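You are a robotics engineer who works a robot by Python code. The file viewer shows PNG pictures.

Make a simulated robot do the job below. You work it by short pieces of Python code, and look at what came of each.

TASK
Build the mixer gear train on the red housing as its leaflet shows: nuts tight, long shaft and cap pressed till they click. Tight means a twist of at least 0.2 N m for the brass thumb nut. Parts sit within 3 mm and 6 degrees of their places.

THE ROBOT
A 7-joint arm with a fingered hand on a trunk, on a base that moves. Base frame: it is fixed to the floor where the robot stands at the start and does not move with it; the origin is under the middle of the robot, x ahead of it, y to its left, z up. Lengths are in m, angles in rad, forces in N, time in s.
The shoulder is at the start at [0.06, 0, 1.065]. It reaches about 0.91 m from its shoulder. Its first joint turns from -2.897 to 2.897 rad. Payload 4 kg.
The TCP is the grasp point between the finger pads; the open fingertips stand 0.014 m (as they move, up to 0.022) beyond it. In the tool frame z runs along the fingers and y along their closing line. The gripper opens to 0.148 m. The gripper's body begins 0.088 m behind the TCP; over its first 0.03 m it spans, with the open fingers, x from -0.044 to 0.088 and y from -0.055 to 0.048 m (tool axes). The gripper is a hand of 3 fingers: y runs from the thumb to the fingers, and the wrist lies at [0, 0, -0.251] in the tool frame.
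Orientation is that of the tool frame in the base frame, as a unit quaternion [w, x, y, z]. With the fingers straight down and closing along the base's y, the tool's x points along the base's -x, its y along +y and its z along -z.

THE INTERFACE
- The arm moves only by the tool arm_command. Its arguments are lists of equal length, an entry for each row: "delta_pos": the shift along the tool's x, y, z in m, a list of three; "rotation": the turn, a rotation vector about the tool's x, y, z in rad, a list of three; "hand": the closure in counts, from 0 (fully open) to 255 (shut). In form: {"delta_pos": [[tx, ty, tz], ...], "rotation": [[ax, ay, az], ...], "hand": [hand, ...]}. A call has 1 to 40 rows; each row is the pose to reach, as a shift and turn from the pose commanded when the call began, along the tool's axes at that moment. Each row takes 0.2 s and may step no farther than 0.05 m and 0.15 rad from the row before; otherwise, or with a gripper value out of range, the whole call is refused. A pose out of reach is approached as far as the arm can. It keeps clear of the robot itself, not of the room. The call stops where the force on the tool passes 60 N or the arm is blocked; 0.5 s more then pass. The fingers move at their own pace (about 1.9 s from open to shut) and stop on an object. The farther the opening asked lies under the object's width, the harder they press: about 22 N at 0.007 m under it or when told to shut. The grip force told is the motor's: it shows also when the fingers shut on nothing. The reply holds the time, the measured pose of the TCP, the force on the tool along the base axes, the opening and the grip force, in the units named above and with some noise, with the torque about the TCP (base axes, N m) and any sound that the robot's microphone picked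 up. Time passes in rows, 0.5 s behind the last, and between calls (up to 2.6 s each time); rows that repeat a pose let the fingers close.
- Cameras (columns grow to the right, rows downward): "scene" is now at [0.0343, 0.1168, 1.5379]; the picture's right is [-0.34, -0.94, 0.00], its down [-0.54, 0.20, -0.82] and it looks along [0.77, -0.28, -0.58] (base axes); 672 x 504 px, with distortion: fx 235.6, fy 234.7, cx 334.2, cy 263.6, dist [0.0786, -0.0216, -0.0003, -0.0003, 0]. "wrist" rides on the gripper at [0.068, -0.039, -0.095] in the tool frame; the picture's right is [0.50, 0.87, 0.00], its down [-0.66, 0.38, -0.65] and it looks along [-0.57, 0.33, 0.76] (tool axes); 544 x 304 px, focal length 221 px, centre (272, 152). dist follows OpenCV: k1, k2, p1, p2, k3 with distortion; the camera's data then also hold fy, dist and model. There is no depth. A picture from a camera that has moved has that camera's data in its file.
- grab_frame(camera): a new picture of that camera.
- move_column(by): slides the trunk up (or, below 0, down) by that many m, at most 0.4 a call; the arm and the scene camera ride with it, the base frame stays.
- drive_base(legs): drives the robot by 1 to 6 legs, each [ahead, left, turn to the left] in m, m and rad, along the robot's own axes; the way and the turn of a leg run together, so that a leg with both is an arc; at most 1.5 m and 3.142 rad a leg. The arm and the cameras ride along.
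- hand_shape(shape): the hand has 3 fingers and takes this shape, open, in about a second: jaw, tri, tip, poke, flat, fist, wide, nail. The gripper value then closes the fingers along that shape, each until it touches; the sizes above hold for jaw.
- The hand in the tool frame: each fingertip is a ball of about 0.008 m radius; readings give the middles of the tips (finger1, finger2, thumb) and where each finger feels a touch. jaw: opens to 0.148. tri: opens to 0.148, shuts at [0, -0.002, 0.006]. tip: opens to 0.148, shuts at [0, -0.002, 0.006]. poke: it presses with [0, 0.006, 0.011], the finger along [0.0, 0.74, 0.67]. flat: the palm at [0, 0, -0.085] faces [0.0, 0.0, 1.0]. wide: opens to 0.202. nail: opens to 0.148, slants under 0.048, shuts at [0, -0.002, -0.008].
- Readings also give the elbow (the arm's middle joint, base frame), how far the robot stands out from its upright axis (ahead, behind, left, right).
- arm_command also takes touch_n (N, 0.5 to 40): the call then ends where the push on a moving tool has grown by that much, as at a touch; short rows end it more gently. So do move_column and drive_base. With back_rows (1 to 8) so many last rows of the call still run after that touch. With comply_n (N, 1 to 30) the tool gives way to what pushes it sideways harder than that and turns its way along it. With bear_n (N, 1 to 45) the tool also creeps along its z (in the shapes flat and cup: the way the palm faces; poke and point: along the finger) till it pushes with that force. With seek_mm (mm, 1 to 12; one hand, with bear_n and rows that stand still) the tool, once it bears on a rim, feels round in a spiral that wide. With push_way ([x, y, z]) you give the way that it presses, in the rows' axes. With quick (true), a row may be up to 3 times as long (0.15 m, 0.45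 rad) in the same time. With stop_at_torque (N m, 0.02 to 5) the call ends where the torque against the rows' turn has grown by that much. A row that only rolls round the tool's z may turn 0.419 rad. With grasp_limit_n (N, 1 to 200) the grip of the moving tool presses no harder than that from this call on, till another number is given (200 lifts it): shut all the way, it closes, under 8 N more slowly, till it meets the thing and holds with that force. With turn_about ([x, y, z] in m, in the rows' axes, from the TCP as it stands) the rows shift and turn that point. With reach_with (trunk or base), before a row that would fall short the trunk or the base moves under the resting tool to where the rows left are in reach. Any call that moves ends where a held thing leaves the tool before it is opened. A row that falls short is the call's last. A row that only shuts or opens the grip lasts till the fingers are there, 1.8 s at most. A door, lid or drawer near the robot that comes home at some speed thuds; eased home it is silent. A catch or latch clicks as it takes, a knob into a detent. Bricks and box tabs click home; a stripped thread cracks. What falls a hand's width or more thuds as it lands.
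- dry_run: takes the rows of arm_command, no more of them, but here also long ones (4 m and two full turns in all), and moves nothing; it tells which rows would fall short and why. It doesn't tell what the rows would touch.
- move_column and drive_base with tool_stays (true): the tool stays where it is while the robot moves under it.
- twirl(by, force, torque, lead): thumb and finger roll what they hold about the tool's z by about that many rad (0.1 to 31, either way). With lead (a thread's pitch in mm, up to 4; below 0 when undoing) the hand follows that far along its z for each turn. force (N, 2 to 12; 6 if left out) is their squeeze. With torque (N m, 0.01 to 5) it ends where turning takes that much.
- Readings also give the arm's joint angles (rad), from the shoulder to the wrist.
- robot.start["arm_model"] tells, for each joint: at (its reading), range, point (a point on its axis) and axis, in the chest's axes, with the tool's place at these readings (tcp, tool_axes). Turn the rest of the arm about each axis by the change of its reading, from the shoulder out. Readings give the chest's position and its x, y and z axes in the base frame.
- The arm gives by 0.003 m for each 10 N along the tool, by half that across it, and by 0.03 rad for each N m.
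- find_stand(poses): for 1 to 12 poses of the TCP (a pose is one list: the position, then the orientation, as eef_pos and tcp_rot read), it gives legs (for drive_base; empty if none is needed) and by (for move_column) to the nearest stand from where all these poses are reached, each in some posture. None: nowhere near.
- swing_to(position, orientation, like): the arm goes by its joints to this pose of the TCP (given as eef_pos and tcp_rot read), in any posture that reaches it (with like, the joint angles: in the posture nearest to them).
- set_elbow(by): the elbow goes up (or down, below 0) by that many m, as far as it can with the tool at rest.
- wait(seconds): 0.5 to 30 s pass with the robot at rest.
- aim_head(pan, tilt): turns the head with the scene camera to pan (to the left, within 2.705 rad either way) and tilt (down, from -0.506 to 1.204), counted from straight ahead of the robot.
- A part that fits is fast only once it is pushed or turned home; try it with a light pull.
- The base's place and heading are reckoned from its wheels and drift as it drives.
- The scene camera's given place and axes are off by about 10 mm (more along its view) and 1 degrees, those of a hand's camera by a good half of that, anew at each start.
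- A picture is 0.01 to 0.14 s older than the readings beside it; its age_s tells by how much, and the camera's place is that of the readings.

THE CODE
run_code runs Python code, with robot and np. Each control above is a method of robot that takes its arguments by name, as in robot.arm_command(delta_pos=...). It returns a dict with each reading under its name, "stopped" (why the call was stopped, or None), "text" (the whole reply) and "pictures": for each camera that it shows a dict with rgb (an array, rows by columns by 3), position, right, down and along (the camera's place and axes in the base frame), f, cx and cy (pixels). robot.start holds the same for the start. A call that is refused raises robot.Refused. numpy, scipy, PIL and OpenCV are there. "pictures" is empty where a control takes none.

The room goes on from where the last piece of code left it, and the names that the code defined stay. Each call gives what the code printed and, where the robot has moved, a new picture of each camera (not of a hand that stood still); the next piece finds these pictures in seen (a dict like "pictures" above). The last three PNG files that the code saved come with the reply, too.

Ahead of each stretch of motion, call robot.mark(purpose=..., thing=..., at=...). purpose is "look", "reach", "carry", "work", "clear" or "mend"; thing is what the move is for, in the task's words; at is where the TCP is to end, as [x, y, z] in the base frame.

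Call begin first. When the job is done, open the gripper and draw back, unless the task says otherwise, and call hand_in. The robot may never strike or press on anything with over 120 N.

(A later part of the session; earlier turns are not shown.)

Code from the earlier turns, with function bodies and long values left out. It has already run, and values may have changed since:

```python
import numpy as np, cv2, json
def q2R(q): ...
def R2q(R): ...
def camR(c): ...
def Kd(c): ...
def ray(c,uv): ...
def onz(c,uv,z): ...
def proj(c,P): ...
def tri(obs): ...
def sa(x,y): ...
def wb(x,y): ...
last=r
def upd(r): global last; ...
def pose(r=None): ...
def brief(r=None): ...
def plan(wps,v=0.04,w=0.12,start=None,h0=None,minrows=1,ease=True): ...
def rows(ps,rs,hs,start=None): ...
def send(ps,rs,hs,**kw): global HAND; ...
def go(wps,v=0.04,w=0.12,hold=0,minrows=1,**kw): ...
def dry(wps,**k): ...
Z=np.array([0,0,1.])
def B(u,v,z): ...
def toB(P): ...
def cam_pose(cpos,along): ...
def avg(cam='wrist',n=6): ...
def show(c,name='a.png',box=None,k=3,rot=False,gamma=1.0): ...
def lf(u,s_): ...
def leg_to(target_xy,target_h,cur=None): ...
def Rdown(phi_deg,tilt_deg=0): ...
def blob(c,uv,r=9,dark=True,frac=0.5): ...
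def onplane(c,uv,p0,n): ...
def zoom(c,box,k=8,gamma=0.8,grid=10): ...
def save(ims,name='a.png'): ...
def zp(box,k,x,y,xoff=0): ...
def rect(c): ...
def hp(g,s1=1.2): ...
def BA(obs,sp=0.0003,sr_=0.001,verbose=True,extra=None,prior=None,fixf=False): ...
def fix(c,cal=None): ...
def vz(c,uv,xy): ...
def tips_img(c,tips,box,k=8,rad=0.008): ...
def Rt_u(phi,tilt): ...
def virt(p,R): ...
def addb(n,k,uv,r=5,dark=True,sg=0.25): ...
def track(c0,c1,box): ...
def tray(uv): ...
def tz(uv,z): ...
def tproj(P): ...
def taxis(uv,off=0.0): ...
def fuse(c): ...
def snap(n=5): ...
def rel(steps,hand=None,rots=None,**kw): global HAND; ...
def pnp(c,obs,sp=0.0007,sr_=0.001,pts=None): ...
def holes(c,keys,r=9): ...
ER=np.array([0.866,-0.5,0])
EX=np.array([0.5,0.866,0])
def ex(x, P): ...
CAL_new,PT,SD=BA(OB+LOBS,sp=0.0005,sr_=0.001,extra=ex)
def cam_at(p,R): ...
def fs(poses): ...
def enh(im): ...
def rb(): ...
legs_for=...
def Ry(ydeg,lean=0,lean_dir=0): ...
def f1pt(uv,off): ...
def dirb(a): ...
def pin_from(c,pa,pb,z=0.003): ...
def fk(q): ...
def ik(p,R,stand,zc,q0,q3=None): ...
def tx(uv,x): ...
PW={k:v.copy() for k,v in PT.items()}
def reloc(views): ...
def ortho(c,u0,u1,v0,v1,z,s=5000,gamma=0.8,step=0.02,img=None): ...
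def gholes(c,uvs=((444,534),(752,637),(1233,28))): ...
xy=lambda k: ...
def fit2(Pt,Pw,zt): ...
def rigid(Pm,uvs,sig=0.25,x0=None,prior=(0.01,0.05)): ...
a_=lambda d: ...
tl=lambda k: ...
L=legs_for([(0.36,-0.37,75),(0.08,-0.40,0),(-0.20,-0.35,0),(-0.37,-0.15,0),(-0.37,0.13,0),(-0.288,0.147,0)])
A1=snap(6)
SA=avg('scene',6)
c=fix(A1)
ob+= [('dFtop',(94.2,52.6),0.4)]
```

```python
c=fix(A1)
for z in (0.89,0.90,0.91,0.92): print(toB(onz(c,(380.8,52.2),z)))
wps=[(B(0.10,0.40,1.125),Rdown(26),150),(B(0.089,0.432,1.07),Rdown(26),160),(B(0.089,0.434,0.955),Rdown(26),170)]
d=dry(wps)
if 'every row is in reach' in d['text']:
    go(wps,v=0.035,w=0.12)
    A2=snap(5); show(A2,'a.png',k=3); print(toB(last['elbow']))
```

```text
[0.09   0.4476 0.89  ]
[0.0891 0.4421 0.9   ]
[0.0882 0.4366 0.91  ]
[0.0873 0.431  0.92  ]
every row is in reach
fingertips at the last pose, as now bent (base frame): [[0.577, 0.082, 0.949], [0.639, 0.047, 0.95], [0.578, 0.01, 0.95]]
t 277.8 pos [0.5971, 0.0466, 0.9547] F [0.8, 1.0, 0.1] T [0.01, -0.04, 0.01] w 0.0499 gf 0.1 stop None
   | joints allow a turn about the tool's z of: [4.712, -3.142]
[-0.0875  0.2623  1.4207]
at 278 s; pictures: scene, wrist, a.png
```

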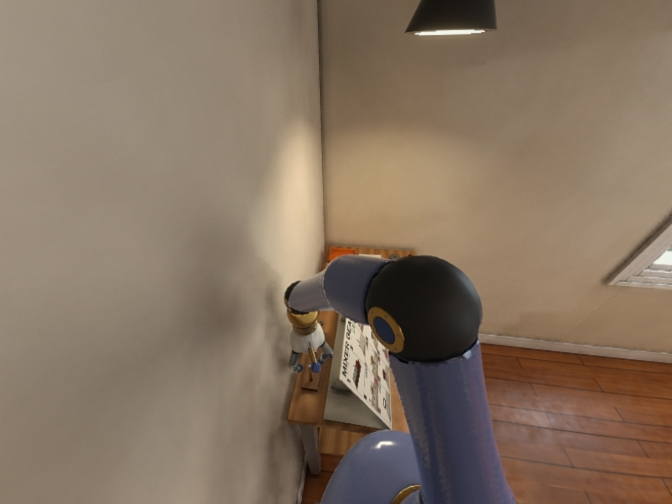

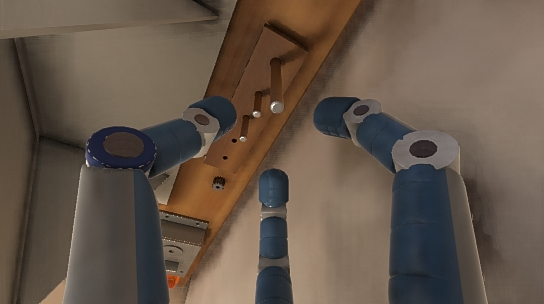

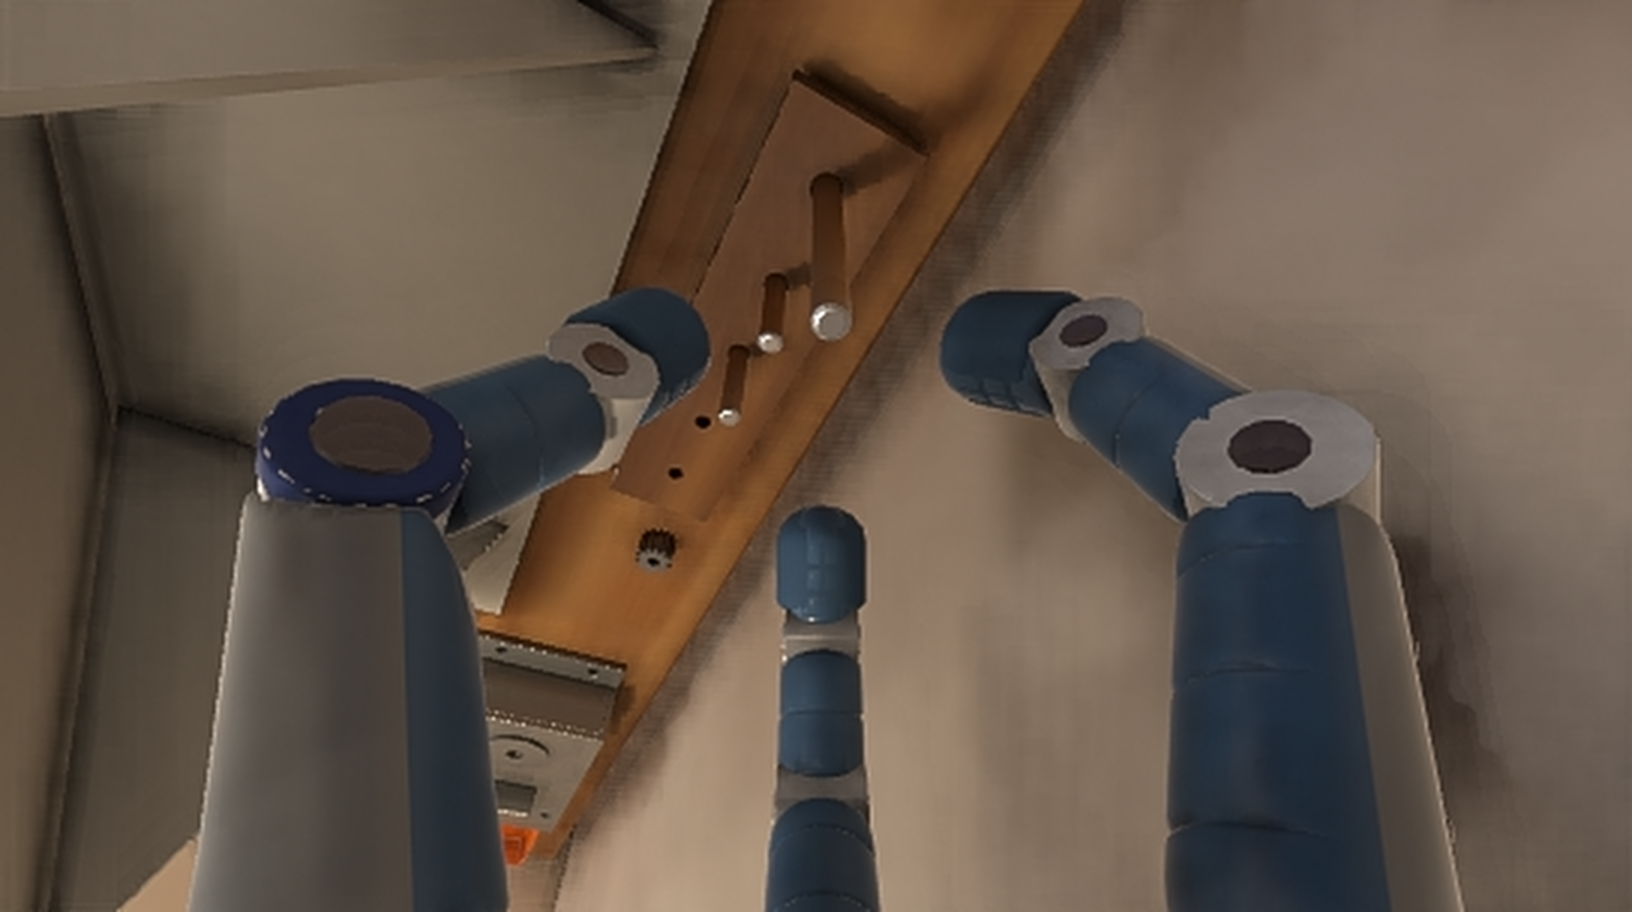

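```python
c2=fix(A2)
save([zoom(A2,(225,50,295,165),9,0.7,5),zoom(A2,(205,170,235,200),14,0.7,5)],'a.png')
P,e=tri([(fix(A1),(380.8,52.2)),(c2,wb(831,322))]);print('long top',toB(P),e);LT=P
for n,q in [('Lbase',(827,190)),('s1base',(776,283)),('s2base',(739,352)),('h1',(702,422)),('h2',(675,473))]: print(n,toB(onz(c2,wb(*q),0.8177)))
for n,q in [('s1',(770,342)),('s2',(729,415))]:
    for z in (0.855,0.86,0.865): print(n,toB(onz(c2,wb(*q),z)))
print('pin',toB(onz(c2,wb(654,562),0.816)))
```

```text
long top [0.0883 0.4369 0.9097] [0.0001, 0.0001]
Lbase [0.0886 0.4375 0.8177]
s1base [0.1281 0.436  0.8177]
s2base [0.1626 0.435  0.8177]
h1 [0.2036 0.434  0.8177]
h2 [0.2382 0.4331 0.8177]
s1 [0.1312 0.437  0.855 ]
s1 [0.1284 0.436  0.86  ]
s1 [0.1255 0.435  0.865 ]
s2 [0.1665 0.4361 0.855 ]
s2 [0.1627 0.4351 0.86  ]
s2 [0.159  0.4341 0.865 ]
pin [0.3074 0.4443 0.816 ]
at 278 s; pictures: a.png
```

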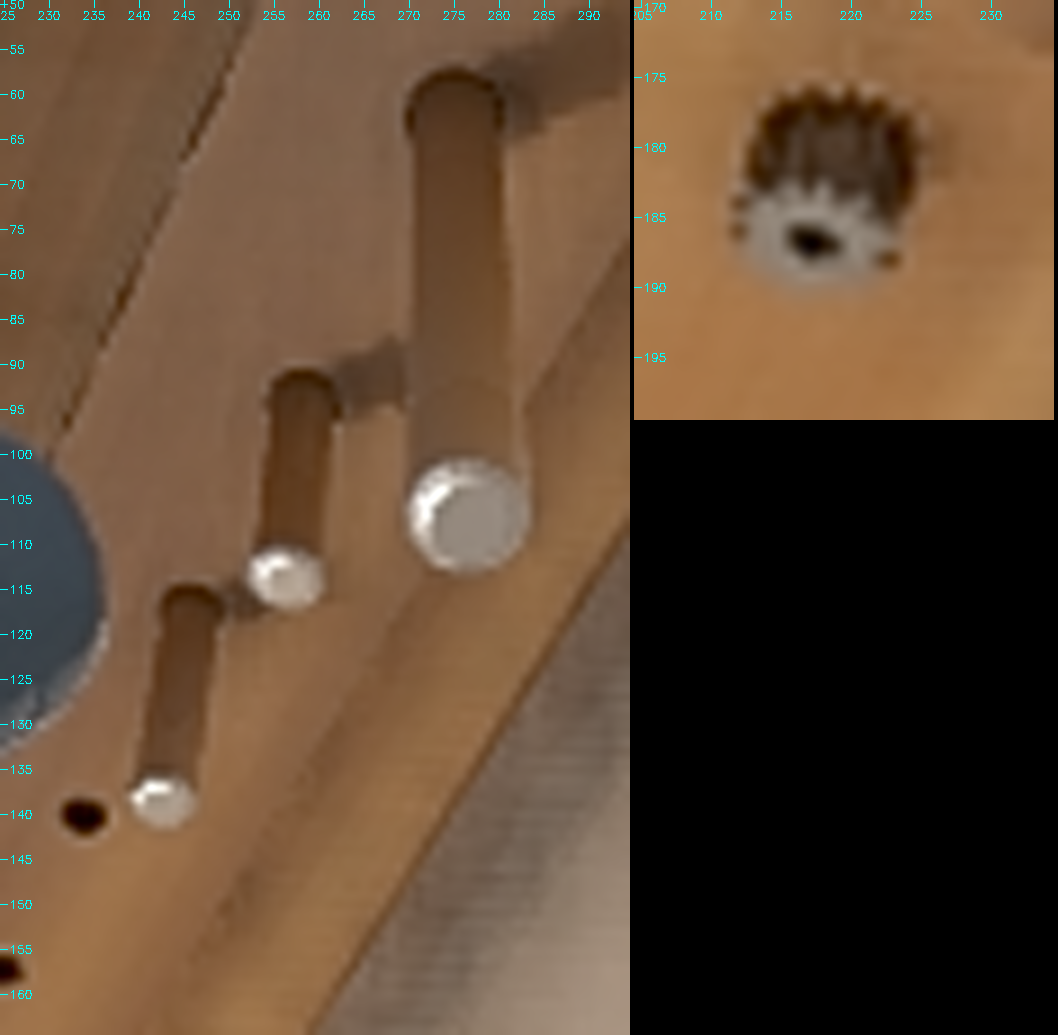

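```python
Pg=B(0.0884,0.437,0.881)
robot.mark(purpose='reach',thing='long shaft',at=Pg.tolist())
go([(Pg+Z*0.04,Rdown(26),185),(Pg,Rdown(26),205)],v=0.022)
A3=snap(4)
print(toB(pose()[0]),last['fingertips'])
q=tproj([[0,0,-0.029],[0,0,0.0055],[0,0,0.063]]);print(q)
save(zoom(A3,(215,70,335,215),7,0.7),'a.png')
```

```text
t 279.3 pos [0.598, 0.048, 0.8798] F [-0.2, -1.1, 0.4] T [-0.01, -0.03, 0.01] w 0.0314 gf 3.0 stop None
   | joints allow a turn about the tool's z of: [4.712, -3.142]
[0.0893 0.436  0.8798] [[0.0182, 0.0105, 0.005], [-0.019, 0.0107, 0.0047], [-0.0002, -0.023, 0.0048]]
[[275.6837 185.8651]
 [274.8978 140.2528]
 [274.1154  94.8389]]
at 279 s; pictures: scene, wrist, a.png
```

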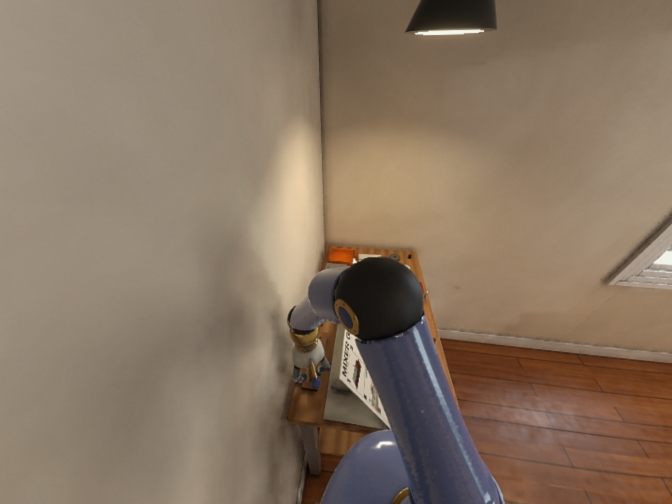

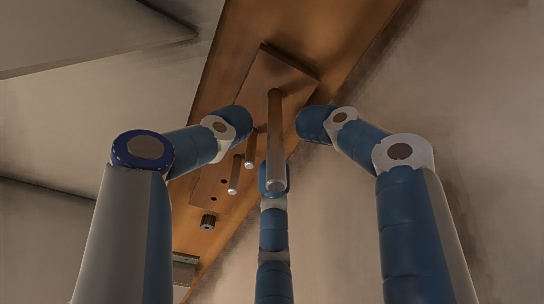

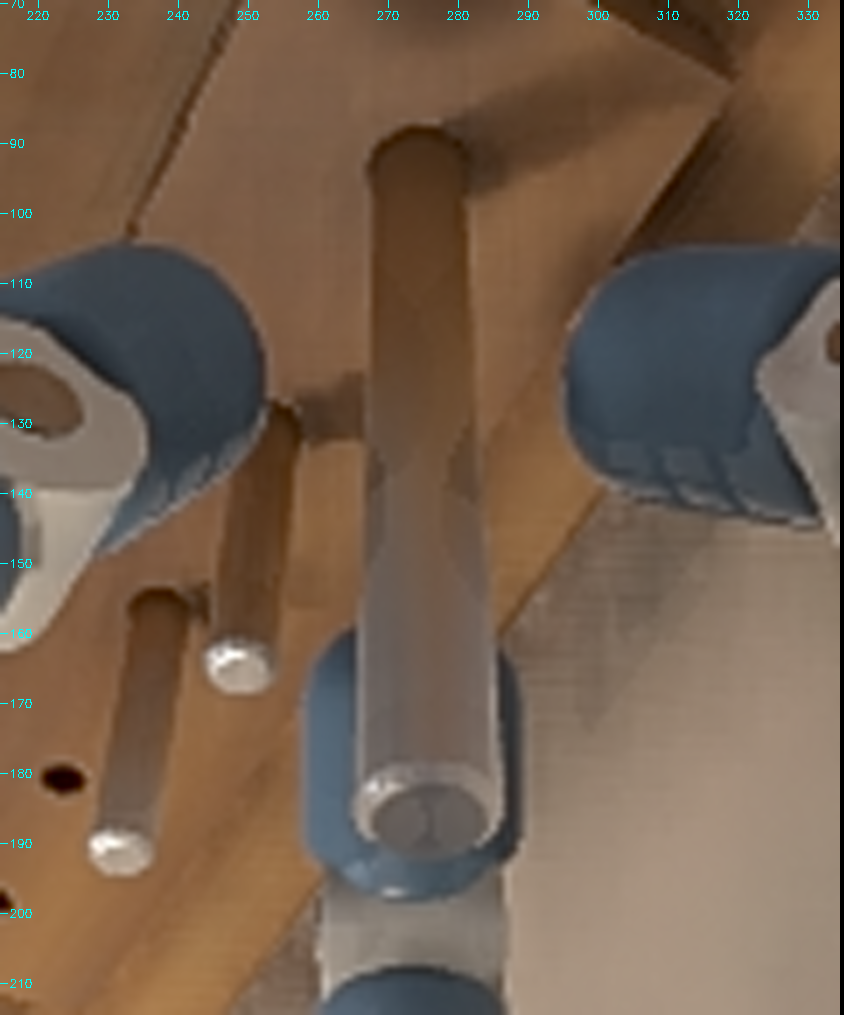

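```python
rel([[0,0,0]]*4,hand=[225,240,255,255],grasp_limit_n=8)
print(last['fingertips'])
if 0.004<last['gripper_width']<0.012:
    dn=pose()[1].T@-Z
    robot.mark(purpose='carry',thing='long shaft',at=(PT['sL']+Z*0.065).tolist())
    rel([-dn*d for d in (0.004,0.012,0.022,0.035,0.05)])
A4=snap(4); print(last['fingertips'])
save(zoom(A4,(215,50,335,215),6,0.7),'a.png')
```

```text
t 281.2 pos [0.598, 0.048, 0.8798] F [0.2, 0.2, -0.1] T [0.04, 0.02, 0.02] w 0.0101 gf 7.5 stop None
   | mean force: [-0.05, 0.09, -0.04]
   | touch: [[0.0036, 0.0034, 0.0044], [-0.0055, 0.0029, 0.0038], [0.0007, -0.0047, 0.005]]
   | joints allow a turn about the tool's z of: [4.712, -3.142]
[[0.009, 0.0056, 0.0043], [-0.0092, 0.0062, 0.0046], [0.0006, -0.0117, 0.0046]]
t 282.6 pos [0.5987, 0.0496, 0.9319] F [-0.6, -0.1, -0.7] T [-0.02, 0.01, -0.03] w 0.01 gf 8.0 stop None
   | touch: [[0.0044, 0.0027, 0.0049], [-0.0036, 0.0036, 0.0037], [-0.0003, -0.0045, 0.0044]]
   | joints allow a turn about the tool's z of: [4.712, -3.142]
[[0.0084, 0.0052, 0.0049], [-0.0092, 0.0062, 0.0046], [0.0003, -0.0104, 0.0054]]
at 283 s; pictures: scene, wrist, a.png
```

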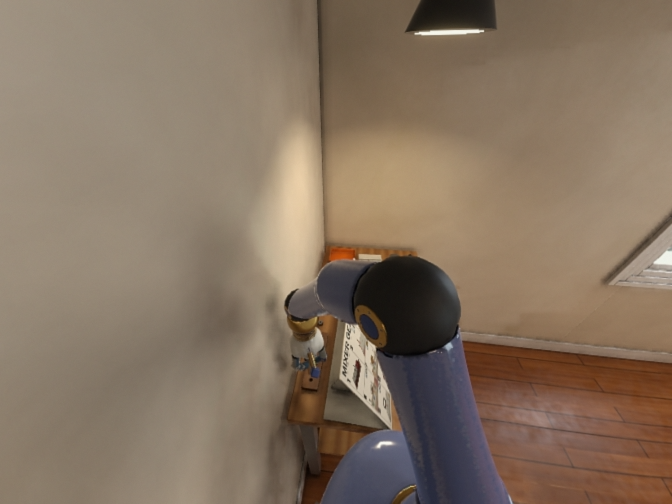

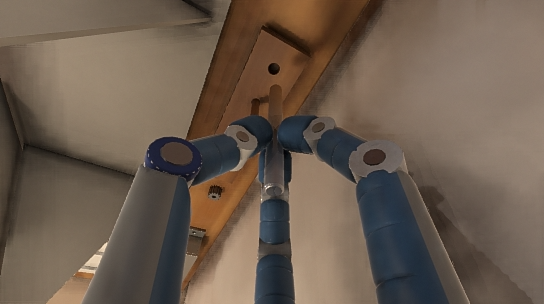

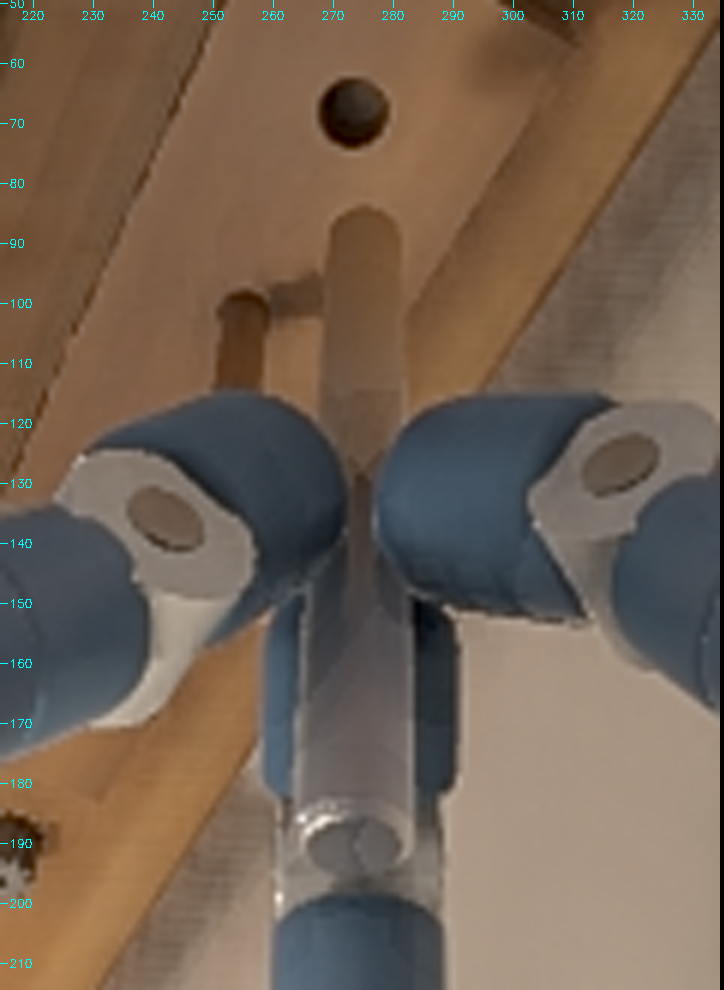

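```python
print(tz((273.6,190.3),-0.030),tz((275.7,186.5),-0.030),[tz((275.4,90),z) for z in (0.072,0.075,0.078)])
Rh=Rdown(0)
Ph=PT['sL']+Z*0.092
wps=[(B(0.089,0.436,1.05),Rdown(26),None),(B(0.10,0.425,1.155),Rdown(25),None),(B(0.15,0.33,1.175),Rdown(18),None),(B(0.255,0.165,1.11),Rdown(5),None),(Ph+Z*0.04,Rh,None),(Ph,Rh,None)]
d=dry(wps)
if 'every row is in reach' in d['text']:
    go(wps,v=0.03,w=0.1)
    A5=snap(5); show(A5,'a.png',k=3); save(zoom(A5,(235,60,315,205),8,0.7),'b.png');print(last['fingertips'])
```

```text
[-0.0022  0.0002 -0.03  ] [ 0.0006 -0.0004 -0.03  ] [array([0.0004, 0.0011, 0.072 ]), array([-0.0008,  0.0019,  0.075 ]), array([-0.002 ,  0.0026,  0.078 ])]
every row is in reach
fingertips at the last pose, as now bent (base frame): [[0.645, -0.347, 0.971], [0.657, -0.361, 0.972], [0.638, -0.363, 0.971]]
t 288.1 pos [0.6458, -0.3576, 0.9755] F [-0.3, 0.5, -0.9] T [0.02, -0.01, 0.01] w 0.0096 gf 8.2 stop None
   | touch: [[0.0042, 0.0034, 0.0055], [-0.0051, 0.0032, 0.0048], [-0.0005, -0.0048, 0.0051]]
   | joints allow a turn about the tool's z of: [4.887, -2.443]
[[0.0084, 0.0052, 0.0049], [-0.0094, 0.005, 0.0051], [0.0003, -0.0104, 0.0054]]
at 288 s; pictures: scene, wrist, a.png, b.png
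```

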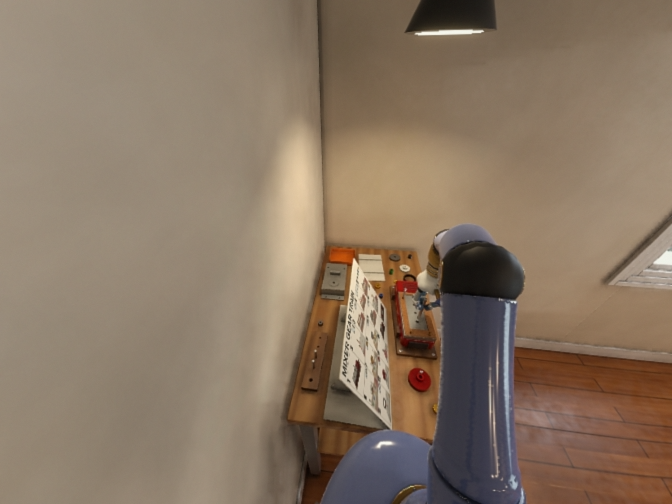

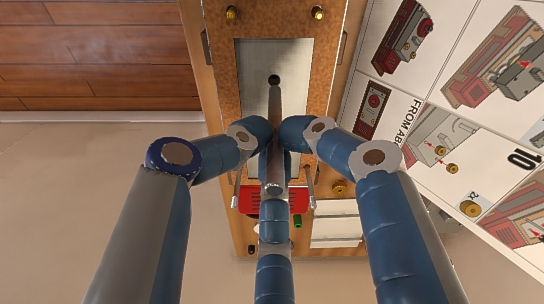

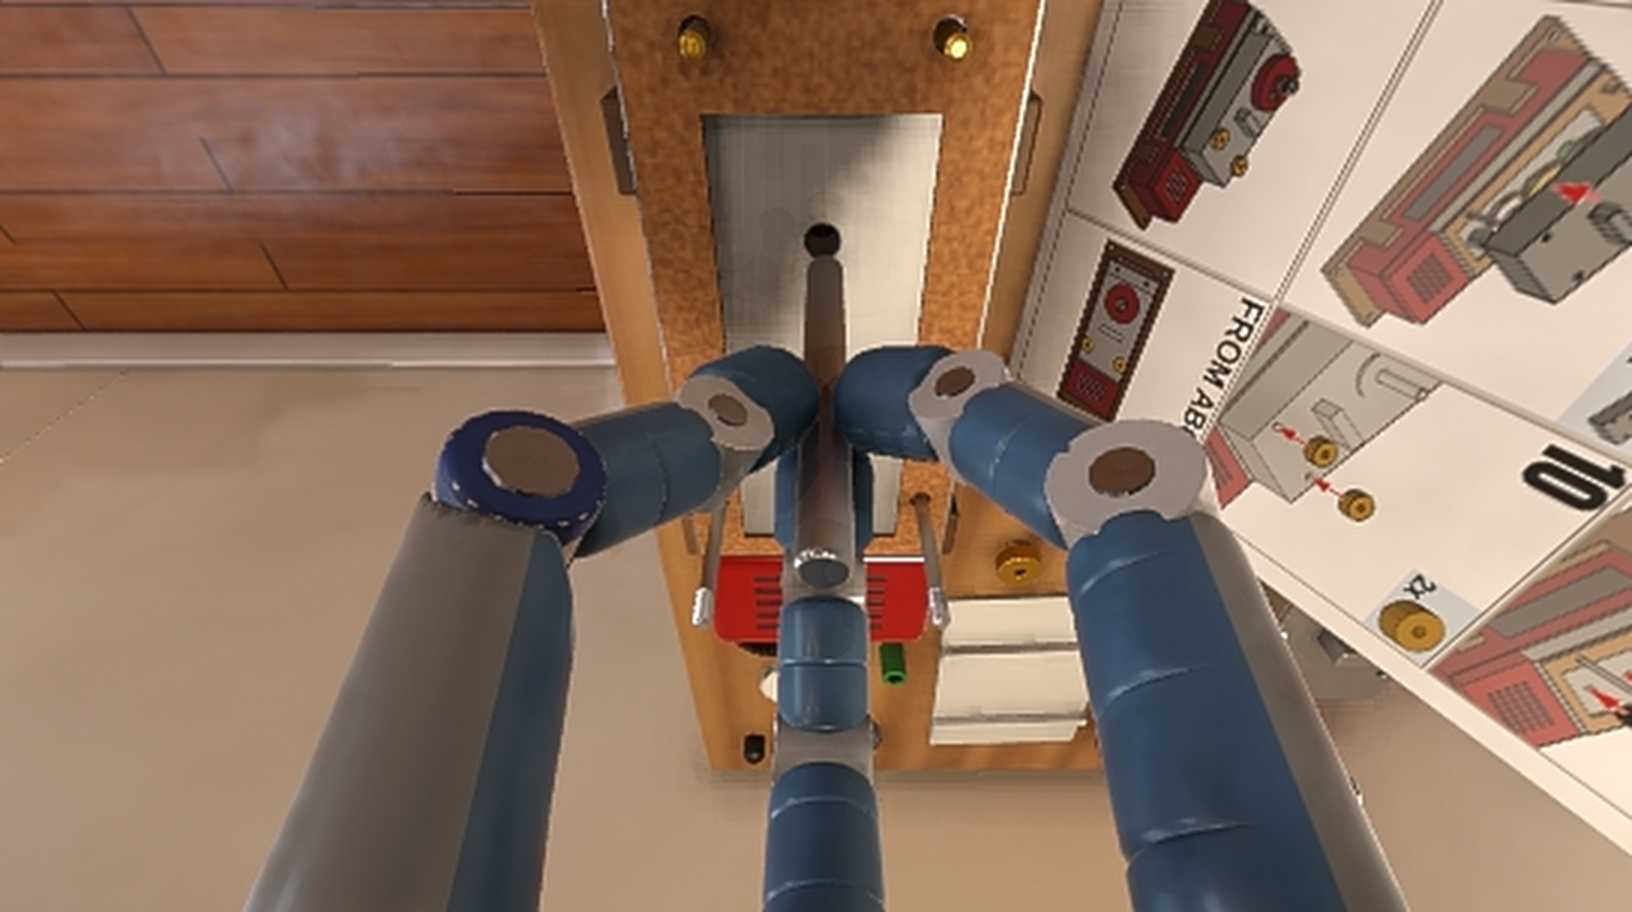

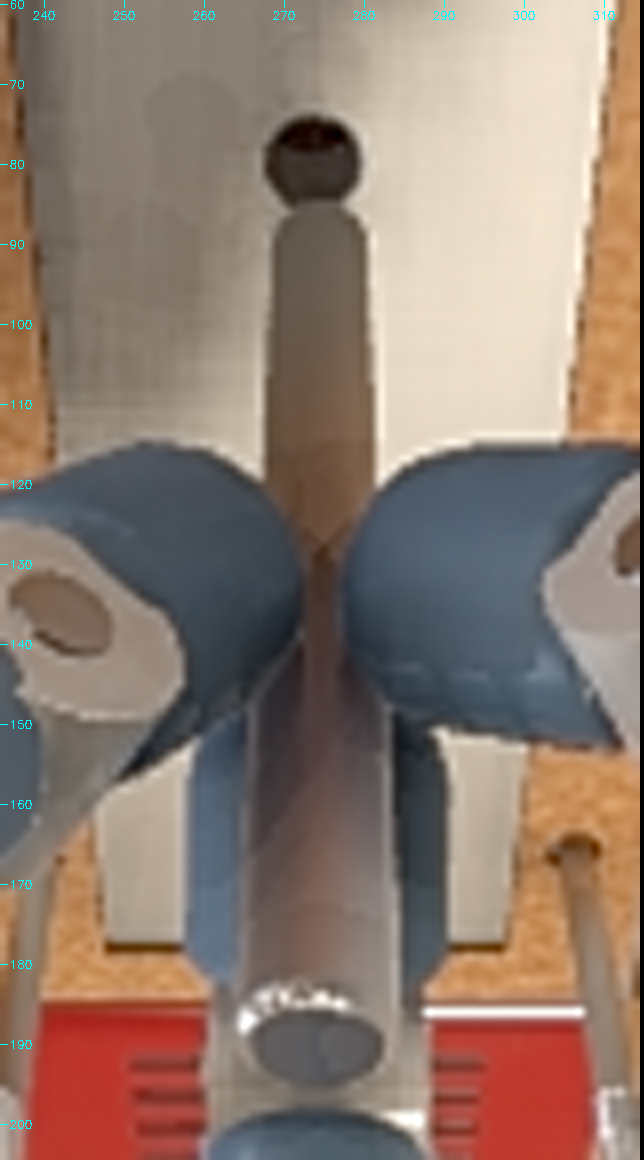

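```python
def foot(xpx,yedge,z,r):
    """centre of a pin's lower end, from the middle column and the edge row of its outline"""
    return tz((xpx,yedge),z)-ER*r
def tool_hole(c,uv,zw):
    P=onz(fix(c),uv,zw); return (P-c['tp'])@c['tR']
dn=A5['tR'].T@-Z
hole=tool_hole(A5,(273.6,79.7),0.8854)
for zb in (0.070,0.073,0.076):
    bot=foot(274.6,84.3,zb-0.001,0.00475)
    off=hole-dn*(hole[2]-bot[2])-bot; print(zb,bot,off@ER*1e3,off@EX*1e3)
print(hole,dn,toB(onz(fix(A5),(273.6,79.7),0.8854)),toB(PT['sL']))
for z in (-0.030,-0.031,-0.032,-0.033): print(tz((274.0,190.6),z))
```

```text
0.07 [ 0.0012 -0.0003  0.069 ] -0.4935767932343333 -0.47028519652711204
0.073 [0.0001 0.0004 0.072 ] 0.8428611761407726 -0.5378862169323188
0.076 [-0.0011  0.0011  0.075 ] 2.179299145515896 -0.6054872373375152
[ 0.0005 -0.0006  0.0902] [-0.0026 -0.0042  1.    ] [0.3054 0.0903 0.8854] [0.305  0.0905 0.8854]
[-0.0023  0.0005 -0.03  ]
[-0.0013 -0.0002 -0.031 ]
[-0.0002 -0.0008 -0.032 ]
[ 0.0009 -0.0015 -0.033 ]
at 288 s; pictures: none, as the robot has not moved
```

```python
s=ER*0.0007-EX*0.0005
rel([s+dn*d for d in (0.005,0.010,0.014,0.016,0.018,0.020,0.022,0.025,0.028)],touch_n=2.5)
A6=snap(4); save(zoom(A6,(235,60,315,205),8,0.7),'b.png');print(last['fingertips'],toB(pose()[0]))
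```

```text
t 290.2 pos [0.6452, -0.3567, 0.9488] F [-0.1, -0.2, -0.9] T [-0.03, 0.0, -0.02] w 0.0094 gf 7.6 stop None
   | touch: [[0.0043, 0.0032, 0.0044], [-0.0054, 0.0029, 0.0043], [-0.0011, -0.0043, 0.0048]]
   | joints allow a turn about the tool's z of: [4.887, -2.443]
[[0.0092, 0.0054, 0.0052], [-0.0094, 0.005, 0.0051], [0.0003, -0.0104, 0.0054]] [0.3049 0.0902 0.9488]
at 290 s; pictures: scene, wrist, b.png
```

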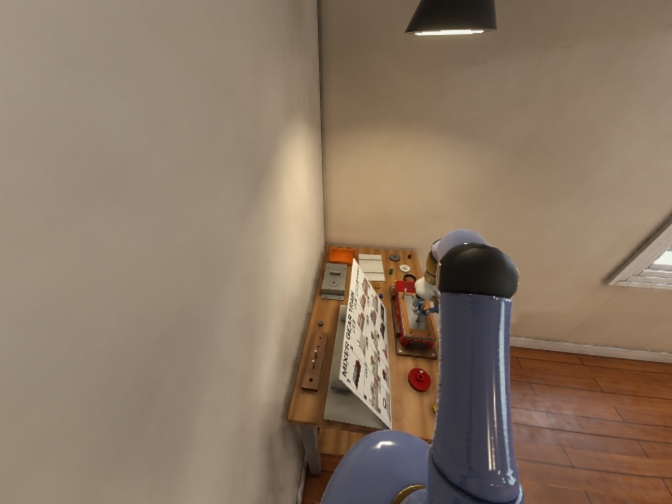

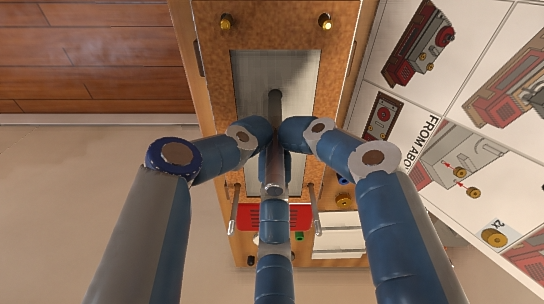

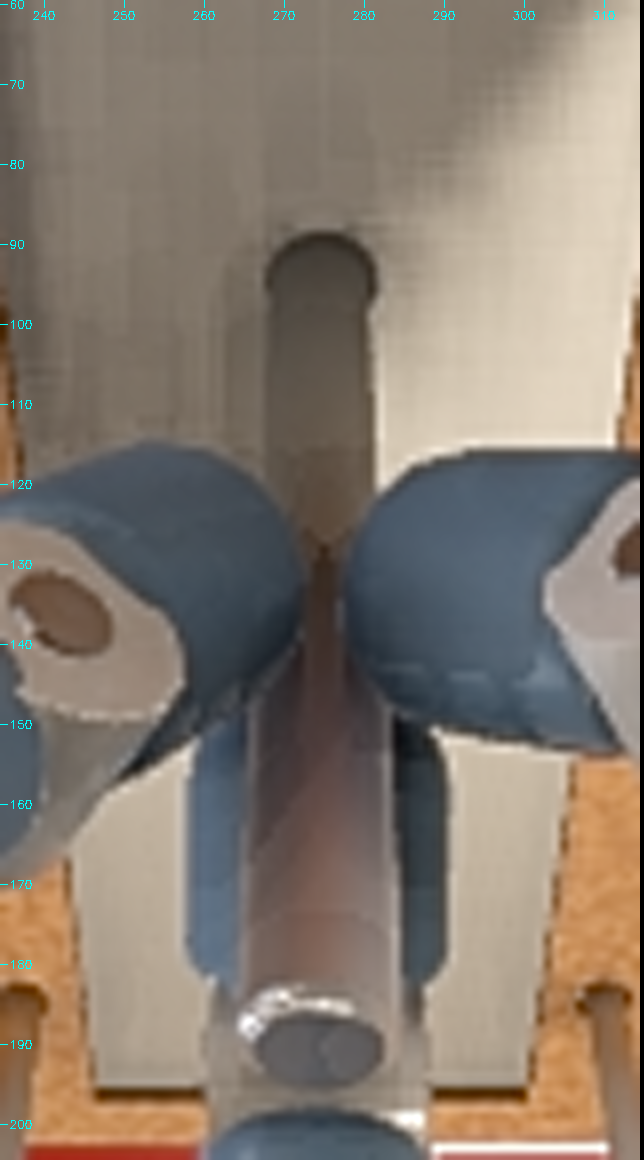

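```python
robot.mark(purpose='work',thing='long shaft',at=(pose()[0]-Z*0.015).tolist())
rel([dn*d for d in np.arange(0.002,0.0241,0.002)],touch_n=4)
A7=snap(4); save(zoom(A7,(235,60,315,215),6,0.7),'b.png');print(last['fingertips'],toB(pose()[0]))
```

```text
t 291.7 pos [0.6462, -0.356, 0.9433] F [-1.1, 1.5, -0.5] T [0.02, 0.01, -0.01] w 0.0096 gf 7.5 stop stopped in row 5: the force on the tool changed by as much as was asked; the commanded pose now lies on the row's line, as far along as the tool got
   | touch: [[0.0042, 0.0029, 0.0054], [-0.0039, 0.0028, 0.0038], [0.0003, -0.0046, 0.0051]]
   | joints allow a turn about the tool's z of: [4.887, -2.443]
   | heard: snap
   | stopped in row 5: the force on the tool changed by as much as was asked; the commanded pose now lies on the row's line, as far along as the tool got
[[0.0092, 0.0054, 0.0052], [-0.0096, 0.0057, 0.0046], [0.0003, -0.0104, 0.0054]] [0.3055 0.0913 0.9433]
at 292 s; pictures: scene, wrist, b.png
```

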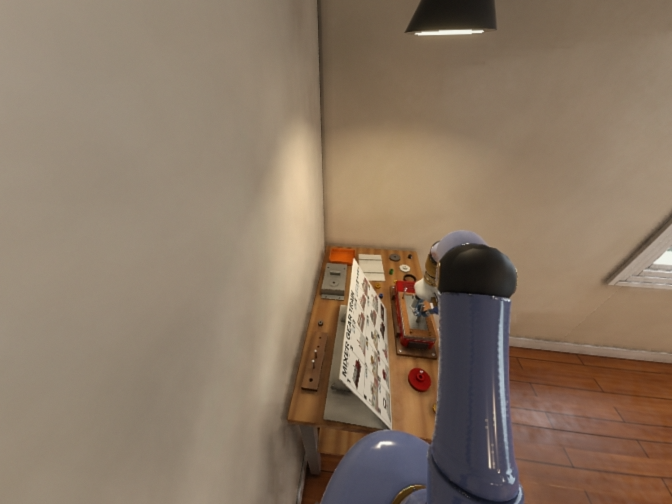

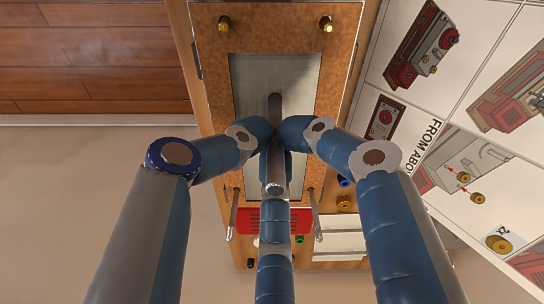

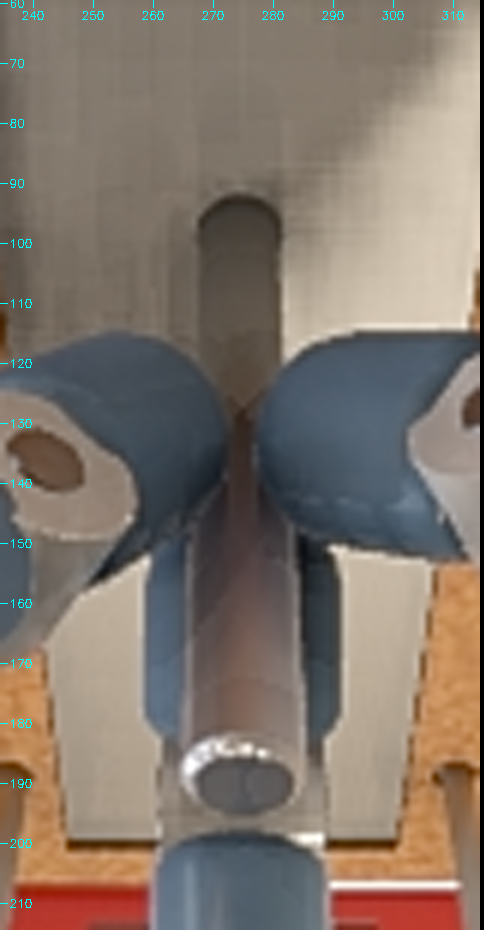

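```python
rel([dn*d for d in (0.001,0.002,0.003,0.004)],touch_n=8); z1=pose()[0][2]
A8=snap(3)
rel([-dn*d for d in (0.001,0.002,0.003,0.004,0.005,0.006,0.007)],touch_n=12,back_rows=0) if False else None
print(z1)
save([zoom(A7,(250,170,300,205),10,0.7),zoom(A8,(250,170,300,205),10,0.7)],'b.png')
```

```text
t 292.7 pos [0.6456, -0.3571, 0.9404] F [-1.0, 0.8, 4.8] T [0.04, -0.02, 0.02] w 0.0099 gf 7.7 stop None
   | touch: [[0.0049, 0.0026, 0.0049], [-0.0044, 0.0033, 0.004], [-0.0002, -0.0051, 0.0053]]
   | joints allow a turn about the tool's z of: [4.887, -2.443]
0.9404
at 293 s; pictures: scene, wrist, b.png
```

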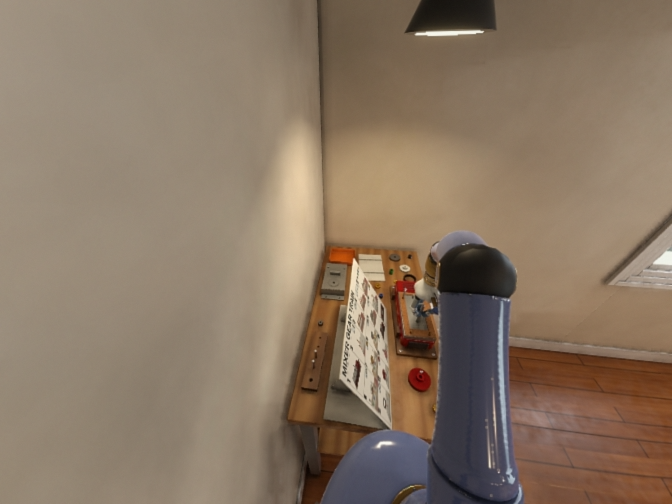

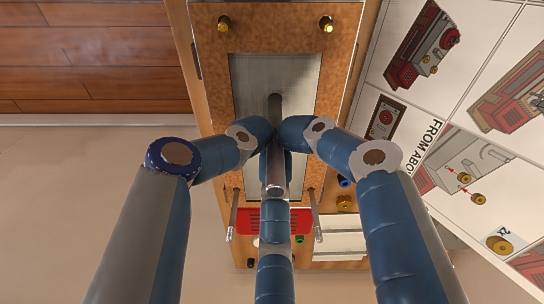

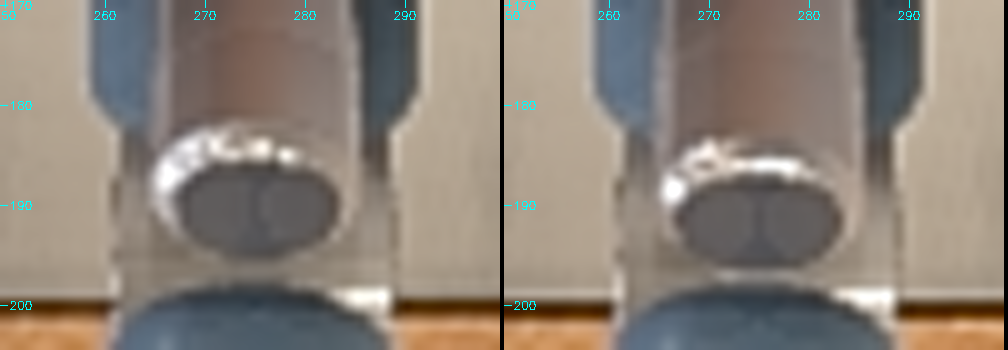

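```python
rel([dn*d for d in (0.0015,0.003,0.004,0.004)]); z1=pose()[0][2]
A9=snap(3)
rel([-dn*d for d in (0.003,0.006,0.008,0.0095,0.0105,0.0105,0.0105)]); z2=pose()[0][2]
A10=snap(3)
print(z1,z2)
save([zoom(c_,(250,170,300,205),10,0.7) for c_ in (A8,A9,A10)],'b.png')
```

```text
t 293.6 pos [0.645, -0.3581, 0.9404] F [0.5, 1.5, 12.0] T [0.02, 0.04, -0.01] w 0.0105 gf 8.3 stop None
   | touch: [[0.0042, 0.0035, 0.0044], [-0.0038, 0.003, 0.0036], [-0.0001, -0.0051, 0.0049]]
   | joints allow a turn about the tool's z of: [4.887, -2.443]
t 295.5 pos [0.6445, -0.3565, 0.9439] F [0.1, 2.3, -4.2] T [-0.01, 0.02, 0.0] w 0.0086 gf 7.7 stop None
   | mean force: [0.26, 2.76, -5.61]
   | touch: [[0.0049, 0.0033, 0.0048], [-0.0035, 0.0029, 0.0046], [0.0002, -0.0043, 0.0049]]
   | joints allow a turn about the tool's z of: [4.887, -2.443]
0.9404 0.9439
at 295 s; pictures: scene, wrist, b.png
```

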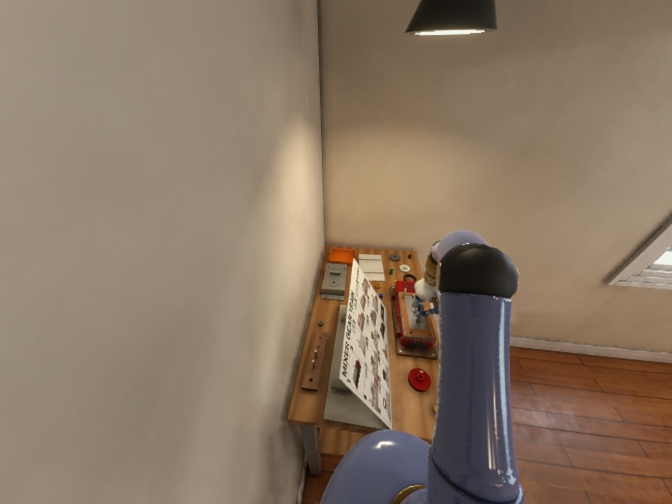

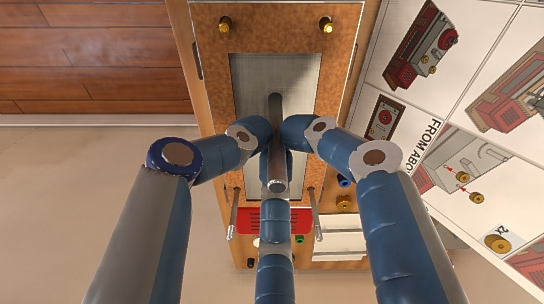

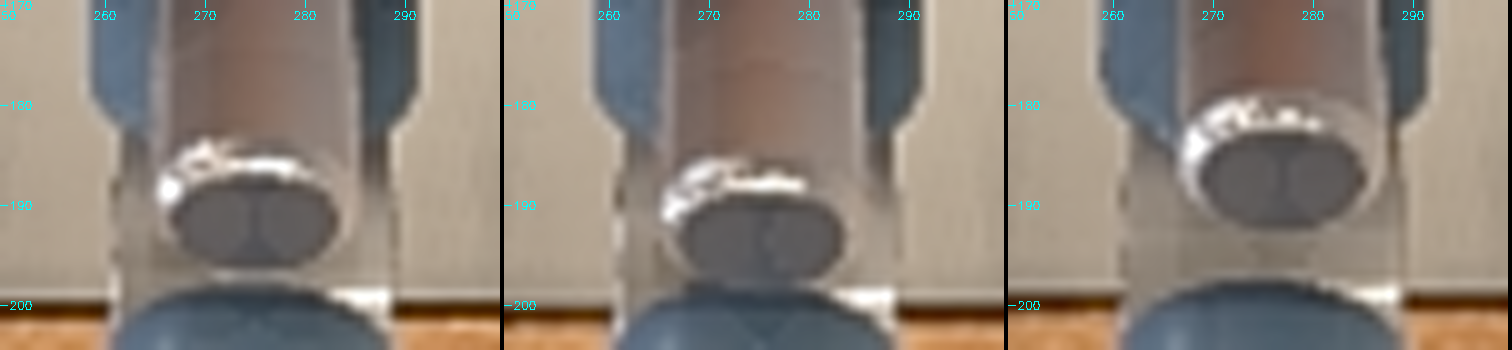

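```python
for n,qs in [('250',[(242,136.5),(177,154)]),('170',[(201.5,119.5),(123.5,145.5)]),('130',[(182.5,112),(102,145)]),('0',[(103,79),(82,143.5)])]:
    print(n,[tx(q,0.009).round(4) for q in qs])
# width of the links, thumb's long link in A5
for q in [(86,303),(180,303),(144,167),(191,186),(133,303)]: print(q,tx(q,0.009),tx(q,0.0))
show(A2,'a.png',k=3,gamma=0.7)
```

```text
250 [array([ 0.009 , -0.023 , -0.0166]), array([ 0.009 , -0.0445, -0.0408])]
170 [array([ 0.009 , -0.0418, -0.0174]), array([ 0.009 , -0.059 , -0.0453])]
130 [array([ 0.009 , -0.0496, -0.018 ]), array([ 0.009 , -0.0634, -0.0478])]
0 [array([ 0.009 , -0.0779, -0.0193]), array([ 0.009 , -0.0674, -0.0496])]
(86, 303) [ 0.009  -0.0473 -0.0839] [ 0.     -0.0481 -0.082 ]
(180, 303) [ 0.009  -0.0306 -0.0817] [ 0.     -0.0289 -0.0794]
(144, 167) [ 0.009  -0.0511 -0.0503] [ 0.     -0.0524 -0.0433]
(191, 186) [ 0.009  -0.0367 -0.0514] [ 0.     -0.0359 -0.0445]
(133, 303) [ 0.009  -0.0396 -0.0829] [ 0.     -0.0393 -0.0808]
at 295 s; pictures: a.png
```

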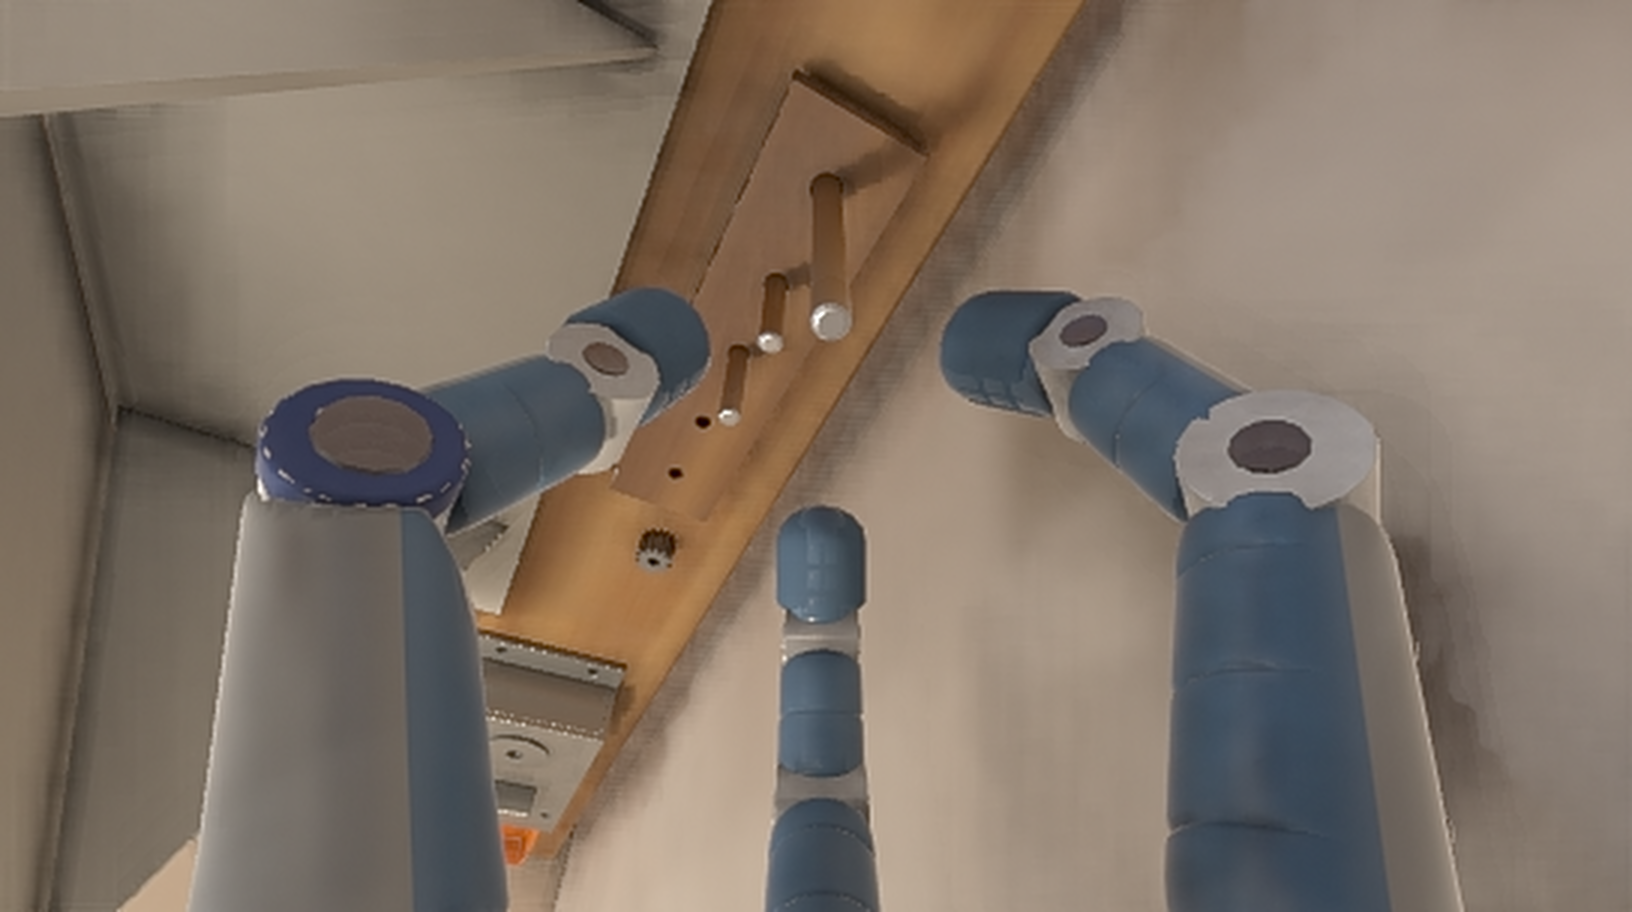

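```python
def fingers(h=None,r=None):
    r=0.008+0.074*(1-h/255) if r is None else r
    T=[0.008,0.011,0.0327,0.0443,0.082]
    I=lambda v:np.interp(r,T,v)
    prof=[(r,0.0055),(I([0.021,0.023,0.0418,0.0496,0.078]),I([-.0166,-.0166,-.0174,-.018,-.0193])),(I([0.043,0.0445,0.059,0.0634,0.0674]),I([-.04,-.041,-.0453,-.0478,-.0496])),(0.038,-0.095)]
    out=[]
    for a in (-90,30,150):
        e=np.array([np.cos(np.radians(a)),np.sin(np.radians(a)),0])
        J=[e*q[0]+[0,0,q[1]] for q in prof]
        out.append(np.vstack([np.linspace(J[i],J[i+1],12) for i in range(3)]))
    return np.array(out)
def clear(p,R,obs,h=None,r=None):
    F=fingers(h,r).reshape(-1,3)@R.T+p;rad=np.tile(np.r_[np.full(12,0.008),np.full(24,0.0095)],3)
    o={}
    for n,(c,rr,zt) in obs.items():
        dr=np.maximum(np.linalg.norm(F[:,:2]-c[:2],axis=1)-rr,0);dz=np.maximum(F[:,2]-zt,0)
        o[n]=round(float((np.hypot(dr,dz)-rad).min())*1e3,1)
    return o
def OBS(*ks):
    D={'L':(PT['sL'],0.005,0.976),'M':(PT['sM'],0.004,0.927),'R':(PT['sR'],0.004,0.927),'sF':(PT['studF_top'],0.003,0.945),'sB':(PT['studB_top'],0.003,0.945),'mot':(PT['mot_top'],0.003,0.905),'dF':(PT['dF'],0.003,0.899),'dB':(PT['dB'],0.003,0.899)}
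    return {k:D[k] for k in ks}
for phi in (-20,0,15,22,30):
    for h in (245,205):
        print(phi,h,clear(PT['sM']*[1,1,0]+Z*0.915,Rdown(phi),OBS('L','R','sF','sB'),h),clear(PT['sR']*[1,1,0]+Z*0.915,Rdown(phi),OBS('L','M','sF','sB','mot'),h))
c3=fix(A3)
SH={}
for n,a,b in [('s1',(256.5,114.0),(248.9,165.2)),('s2',(242.7,138.8),(231.9,191.6)),('pin',(217.2,186.8),(208.0,224.5))]:
    P,e=tri([(c2,a),(c3,b)]);print(n,toB(P),e);SH[n]=P
save(zoom(A3,(195,205,225,235),14,0.7,5),'a.png')
```

```text
-20 245 {'L': 10.3, 'R': 5.2, 'sF': 22.6, 'sB': 46.9} {'L': 36.5, 'M': 11.8, 'sF': 15.5, 'sB': 19.5, 'mot': 12.1}
-20 205 {'L': 10.4, 'R': 1.4, 'sF': 17.4, 'sB': 46.3} {'L': 34.8, 'M': 11.4, 'sF': 15.3, 'sB': 19.5, 'mot': 4.1}
0 245 {'L': 19.2, 'R': 1.8, 'sF': 32.9, 'sB': 32.7} {'L': 51.6, 'M': 19.6, 'sF': 26.9, 'sB': 26.4, 'mot': 11.0}
0 205 {'L': 20.7, 'R': -5.0, 'sF': 30.5, 'sB': 30.5} {'L': 51.6, 'M': 20.7, 'sF': 27.3, 'sB': 27.1, 'mot': 0.8}
15 245 {'L': 13.4, 'R': 3.5, 'sF': 43.5, 'sB': 24.0} {'L': 41.3, 'M': 14.3, 'sF': 23.8, 'sB': 18.5, 'mot': 11.6}
15 205 {'L': 14.0, 'R': -1.6, 'sF': 42.5, 'sB': 19.7} {'L': 40.6, 'M': 14.9, 'sF': 23.9, 'sB': 18.5, 'mot': 2.6}
22 245 {'L': 9.9, 'R': 5.4, 'sF': 48.5, 'sB': 21.4} {'L': 36.1, 'M': 11.6, 'sF': 19.8, 'sB': 14.2, 'mot': 12.3}
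22 205 {'L': 10.0, 'R': 1.6, 'sF': 47.9, 'sB': 16.2} {'L': 34.2, 'M': 11.1, 'sF': 19.8, 'sB': 14.0, 'mot': 4.6}
30 245 {'L': 5.4, 'R': 8.1, 'sF': 52.5, 'sB': 19.9} {'L': 30.4, 'M': 8.7, 'sF': 14.8, 'sB': 9.1, 'mot': 13.4}
30 205 {'L': 5.4, 'R': 5.9, 'sF': 52.4, 'sB': 14.2} {'L': 27.2, 'M': 6.7, 'sF': 14.5, 'sB': 8.4, 'mot': 7.2}
s1 [0.1282 0.4356 0.8612] [0.0007, 0.0007]
s2 [0.1635 0.435  0.8606] [0.0007, 0.0007]
pin [0.3237 0.4462 0.8028] [0.0002, 0.0002]
at 295 s; pictures: a.png
```

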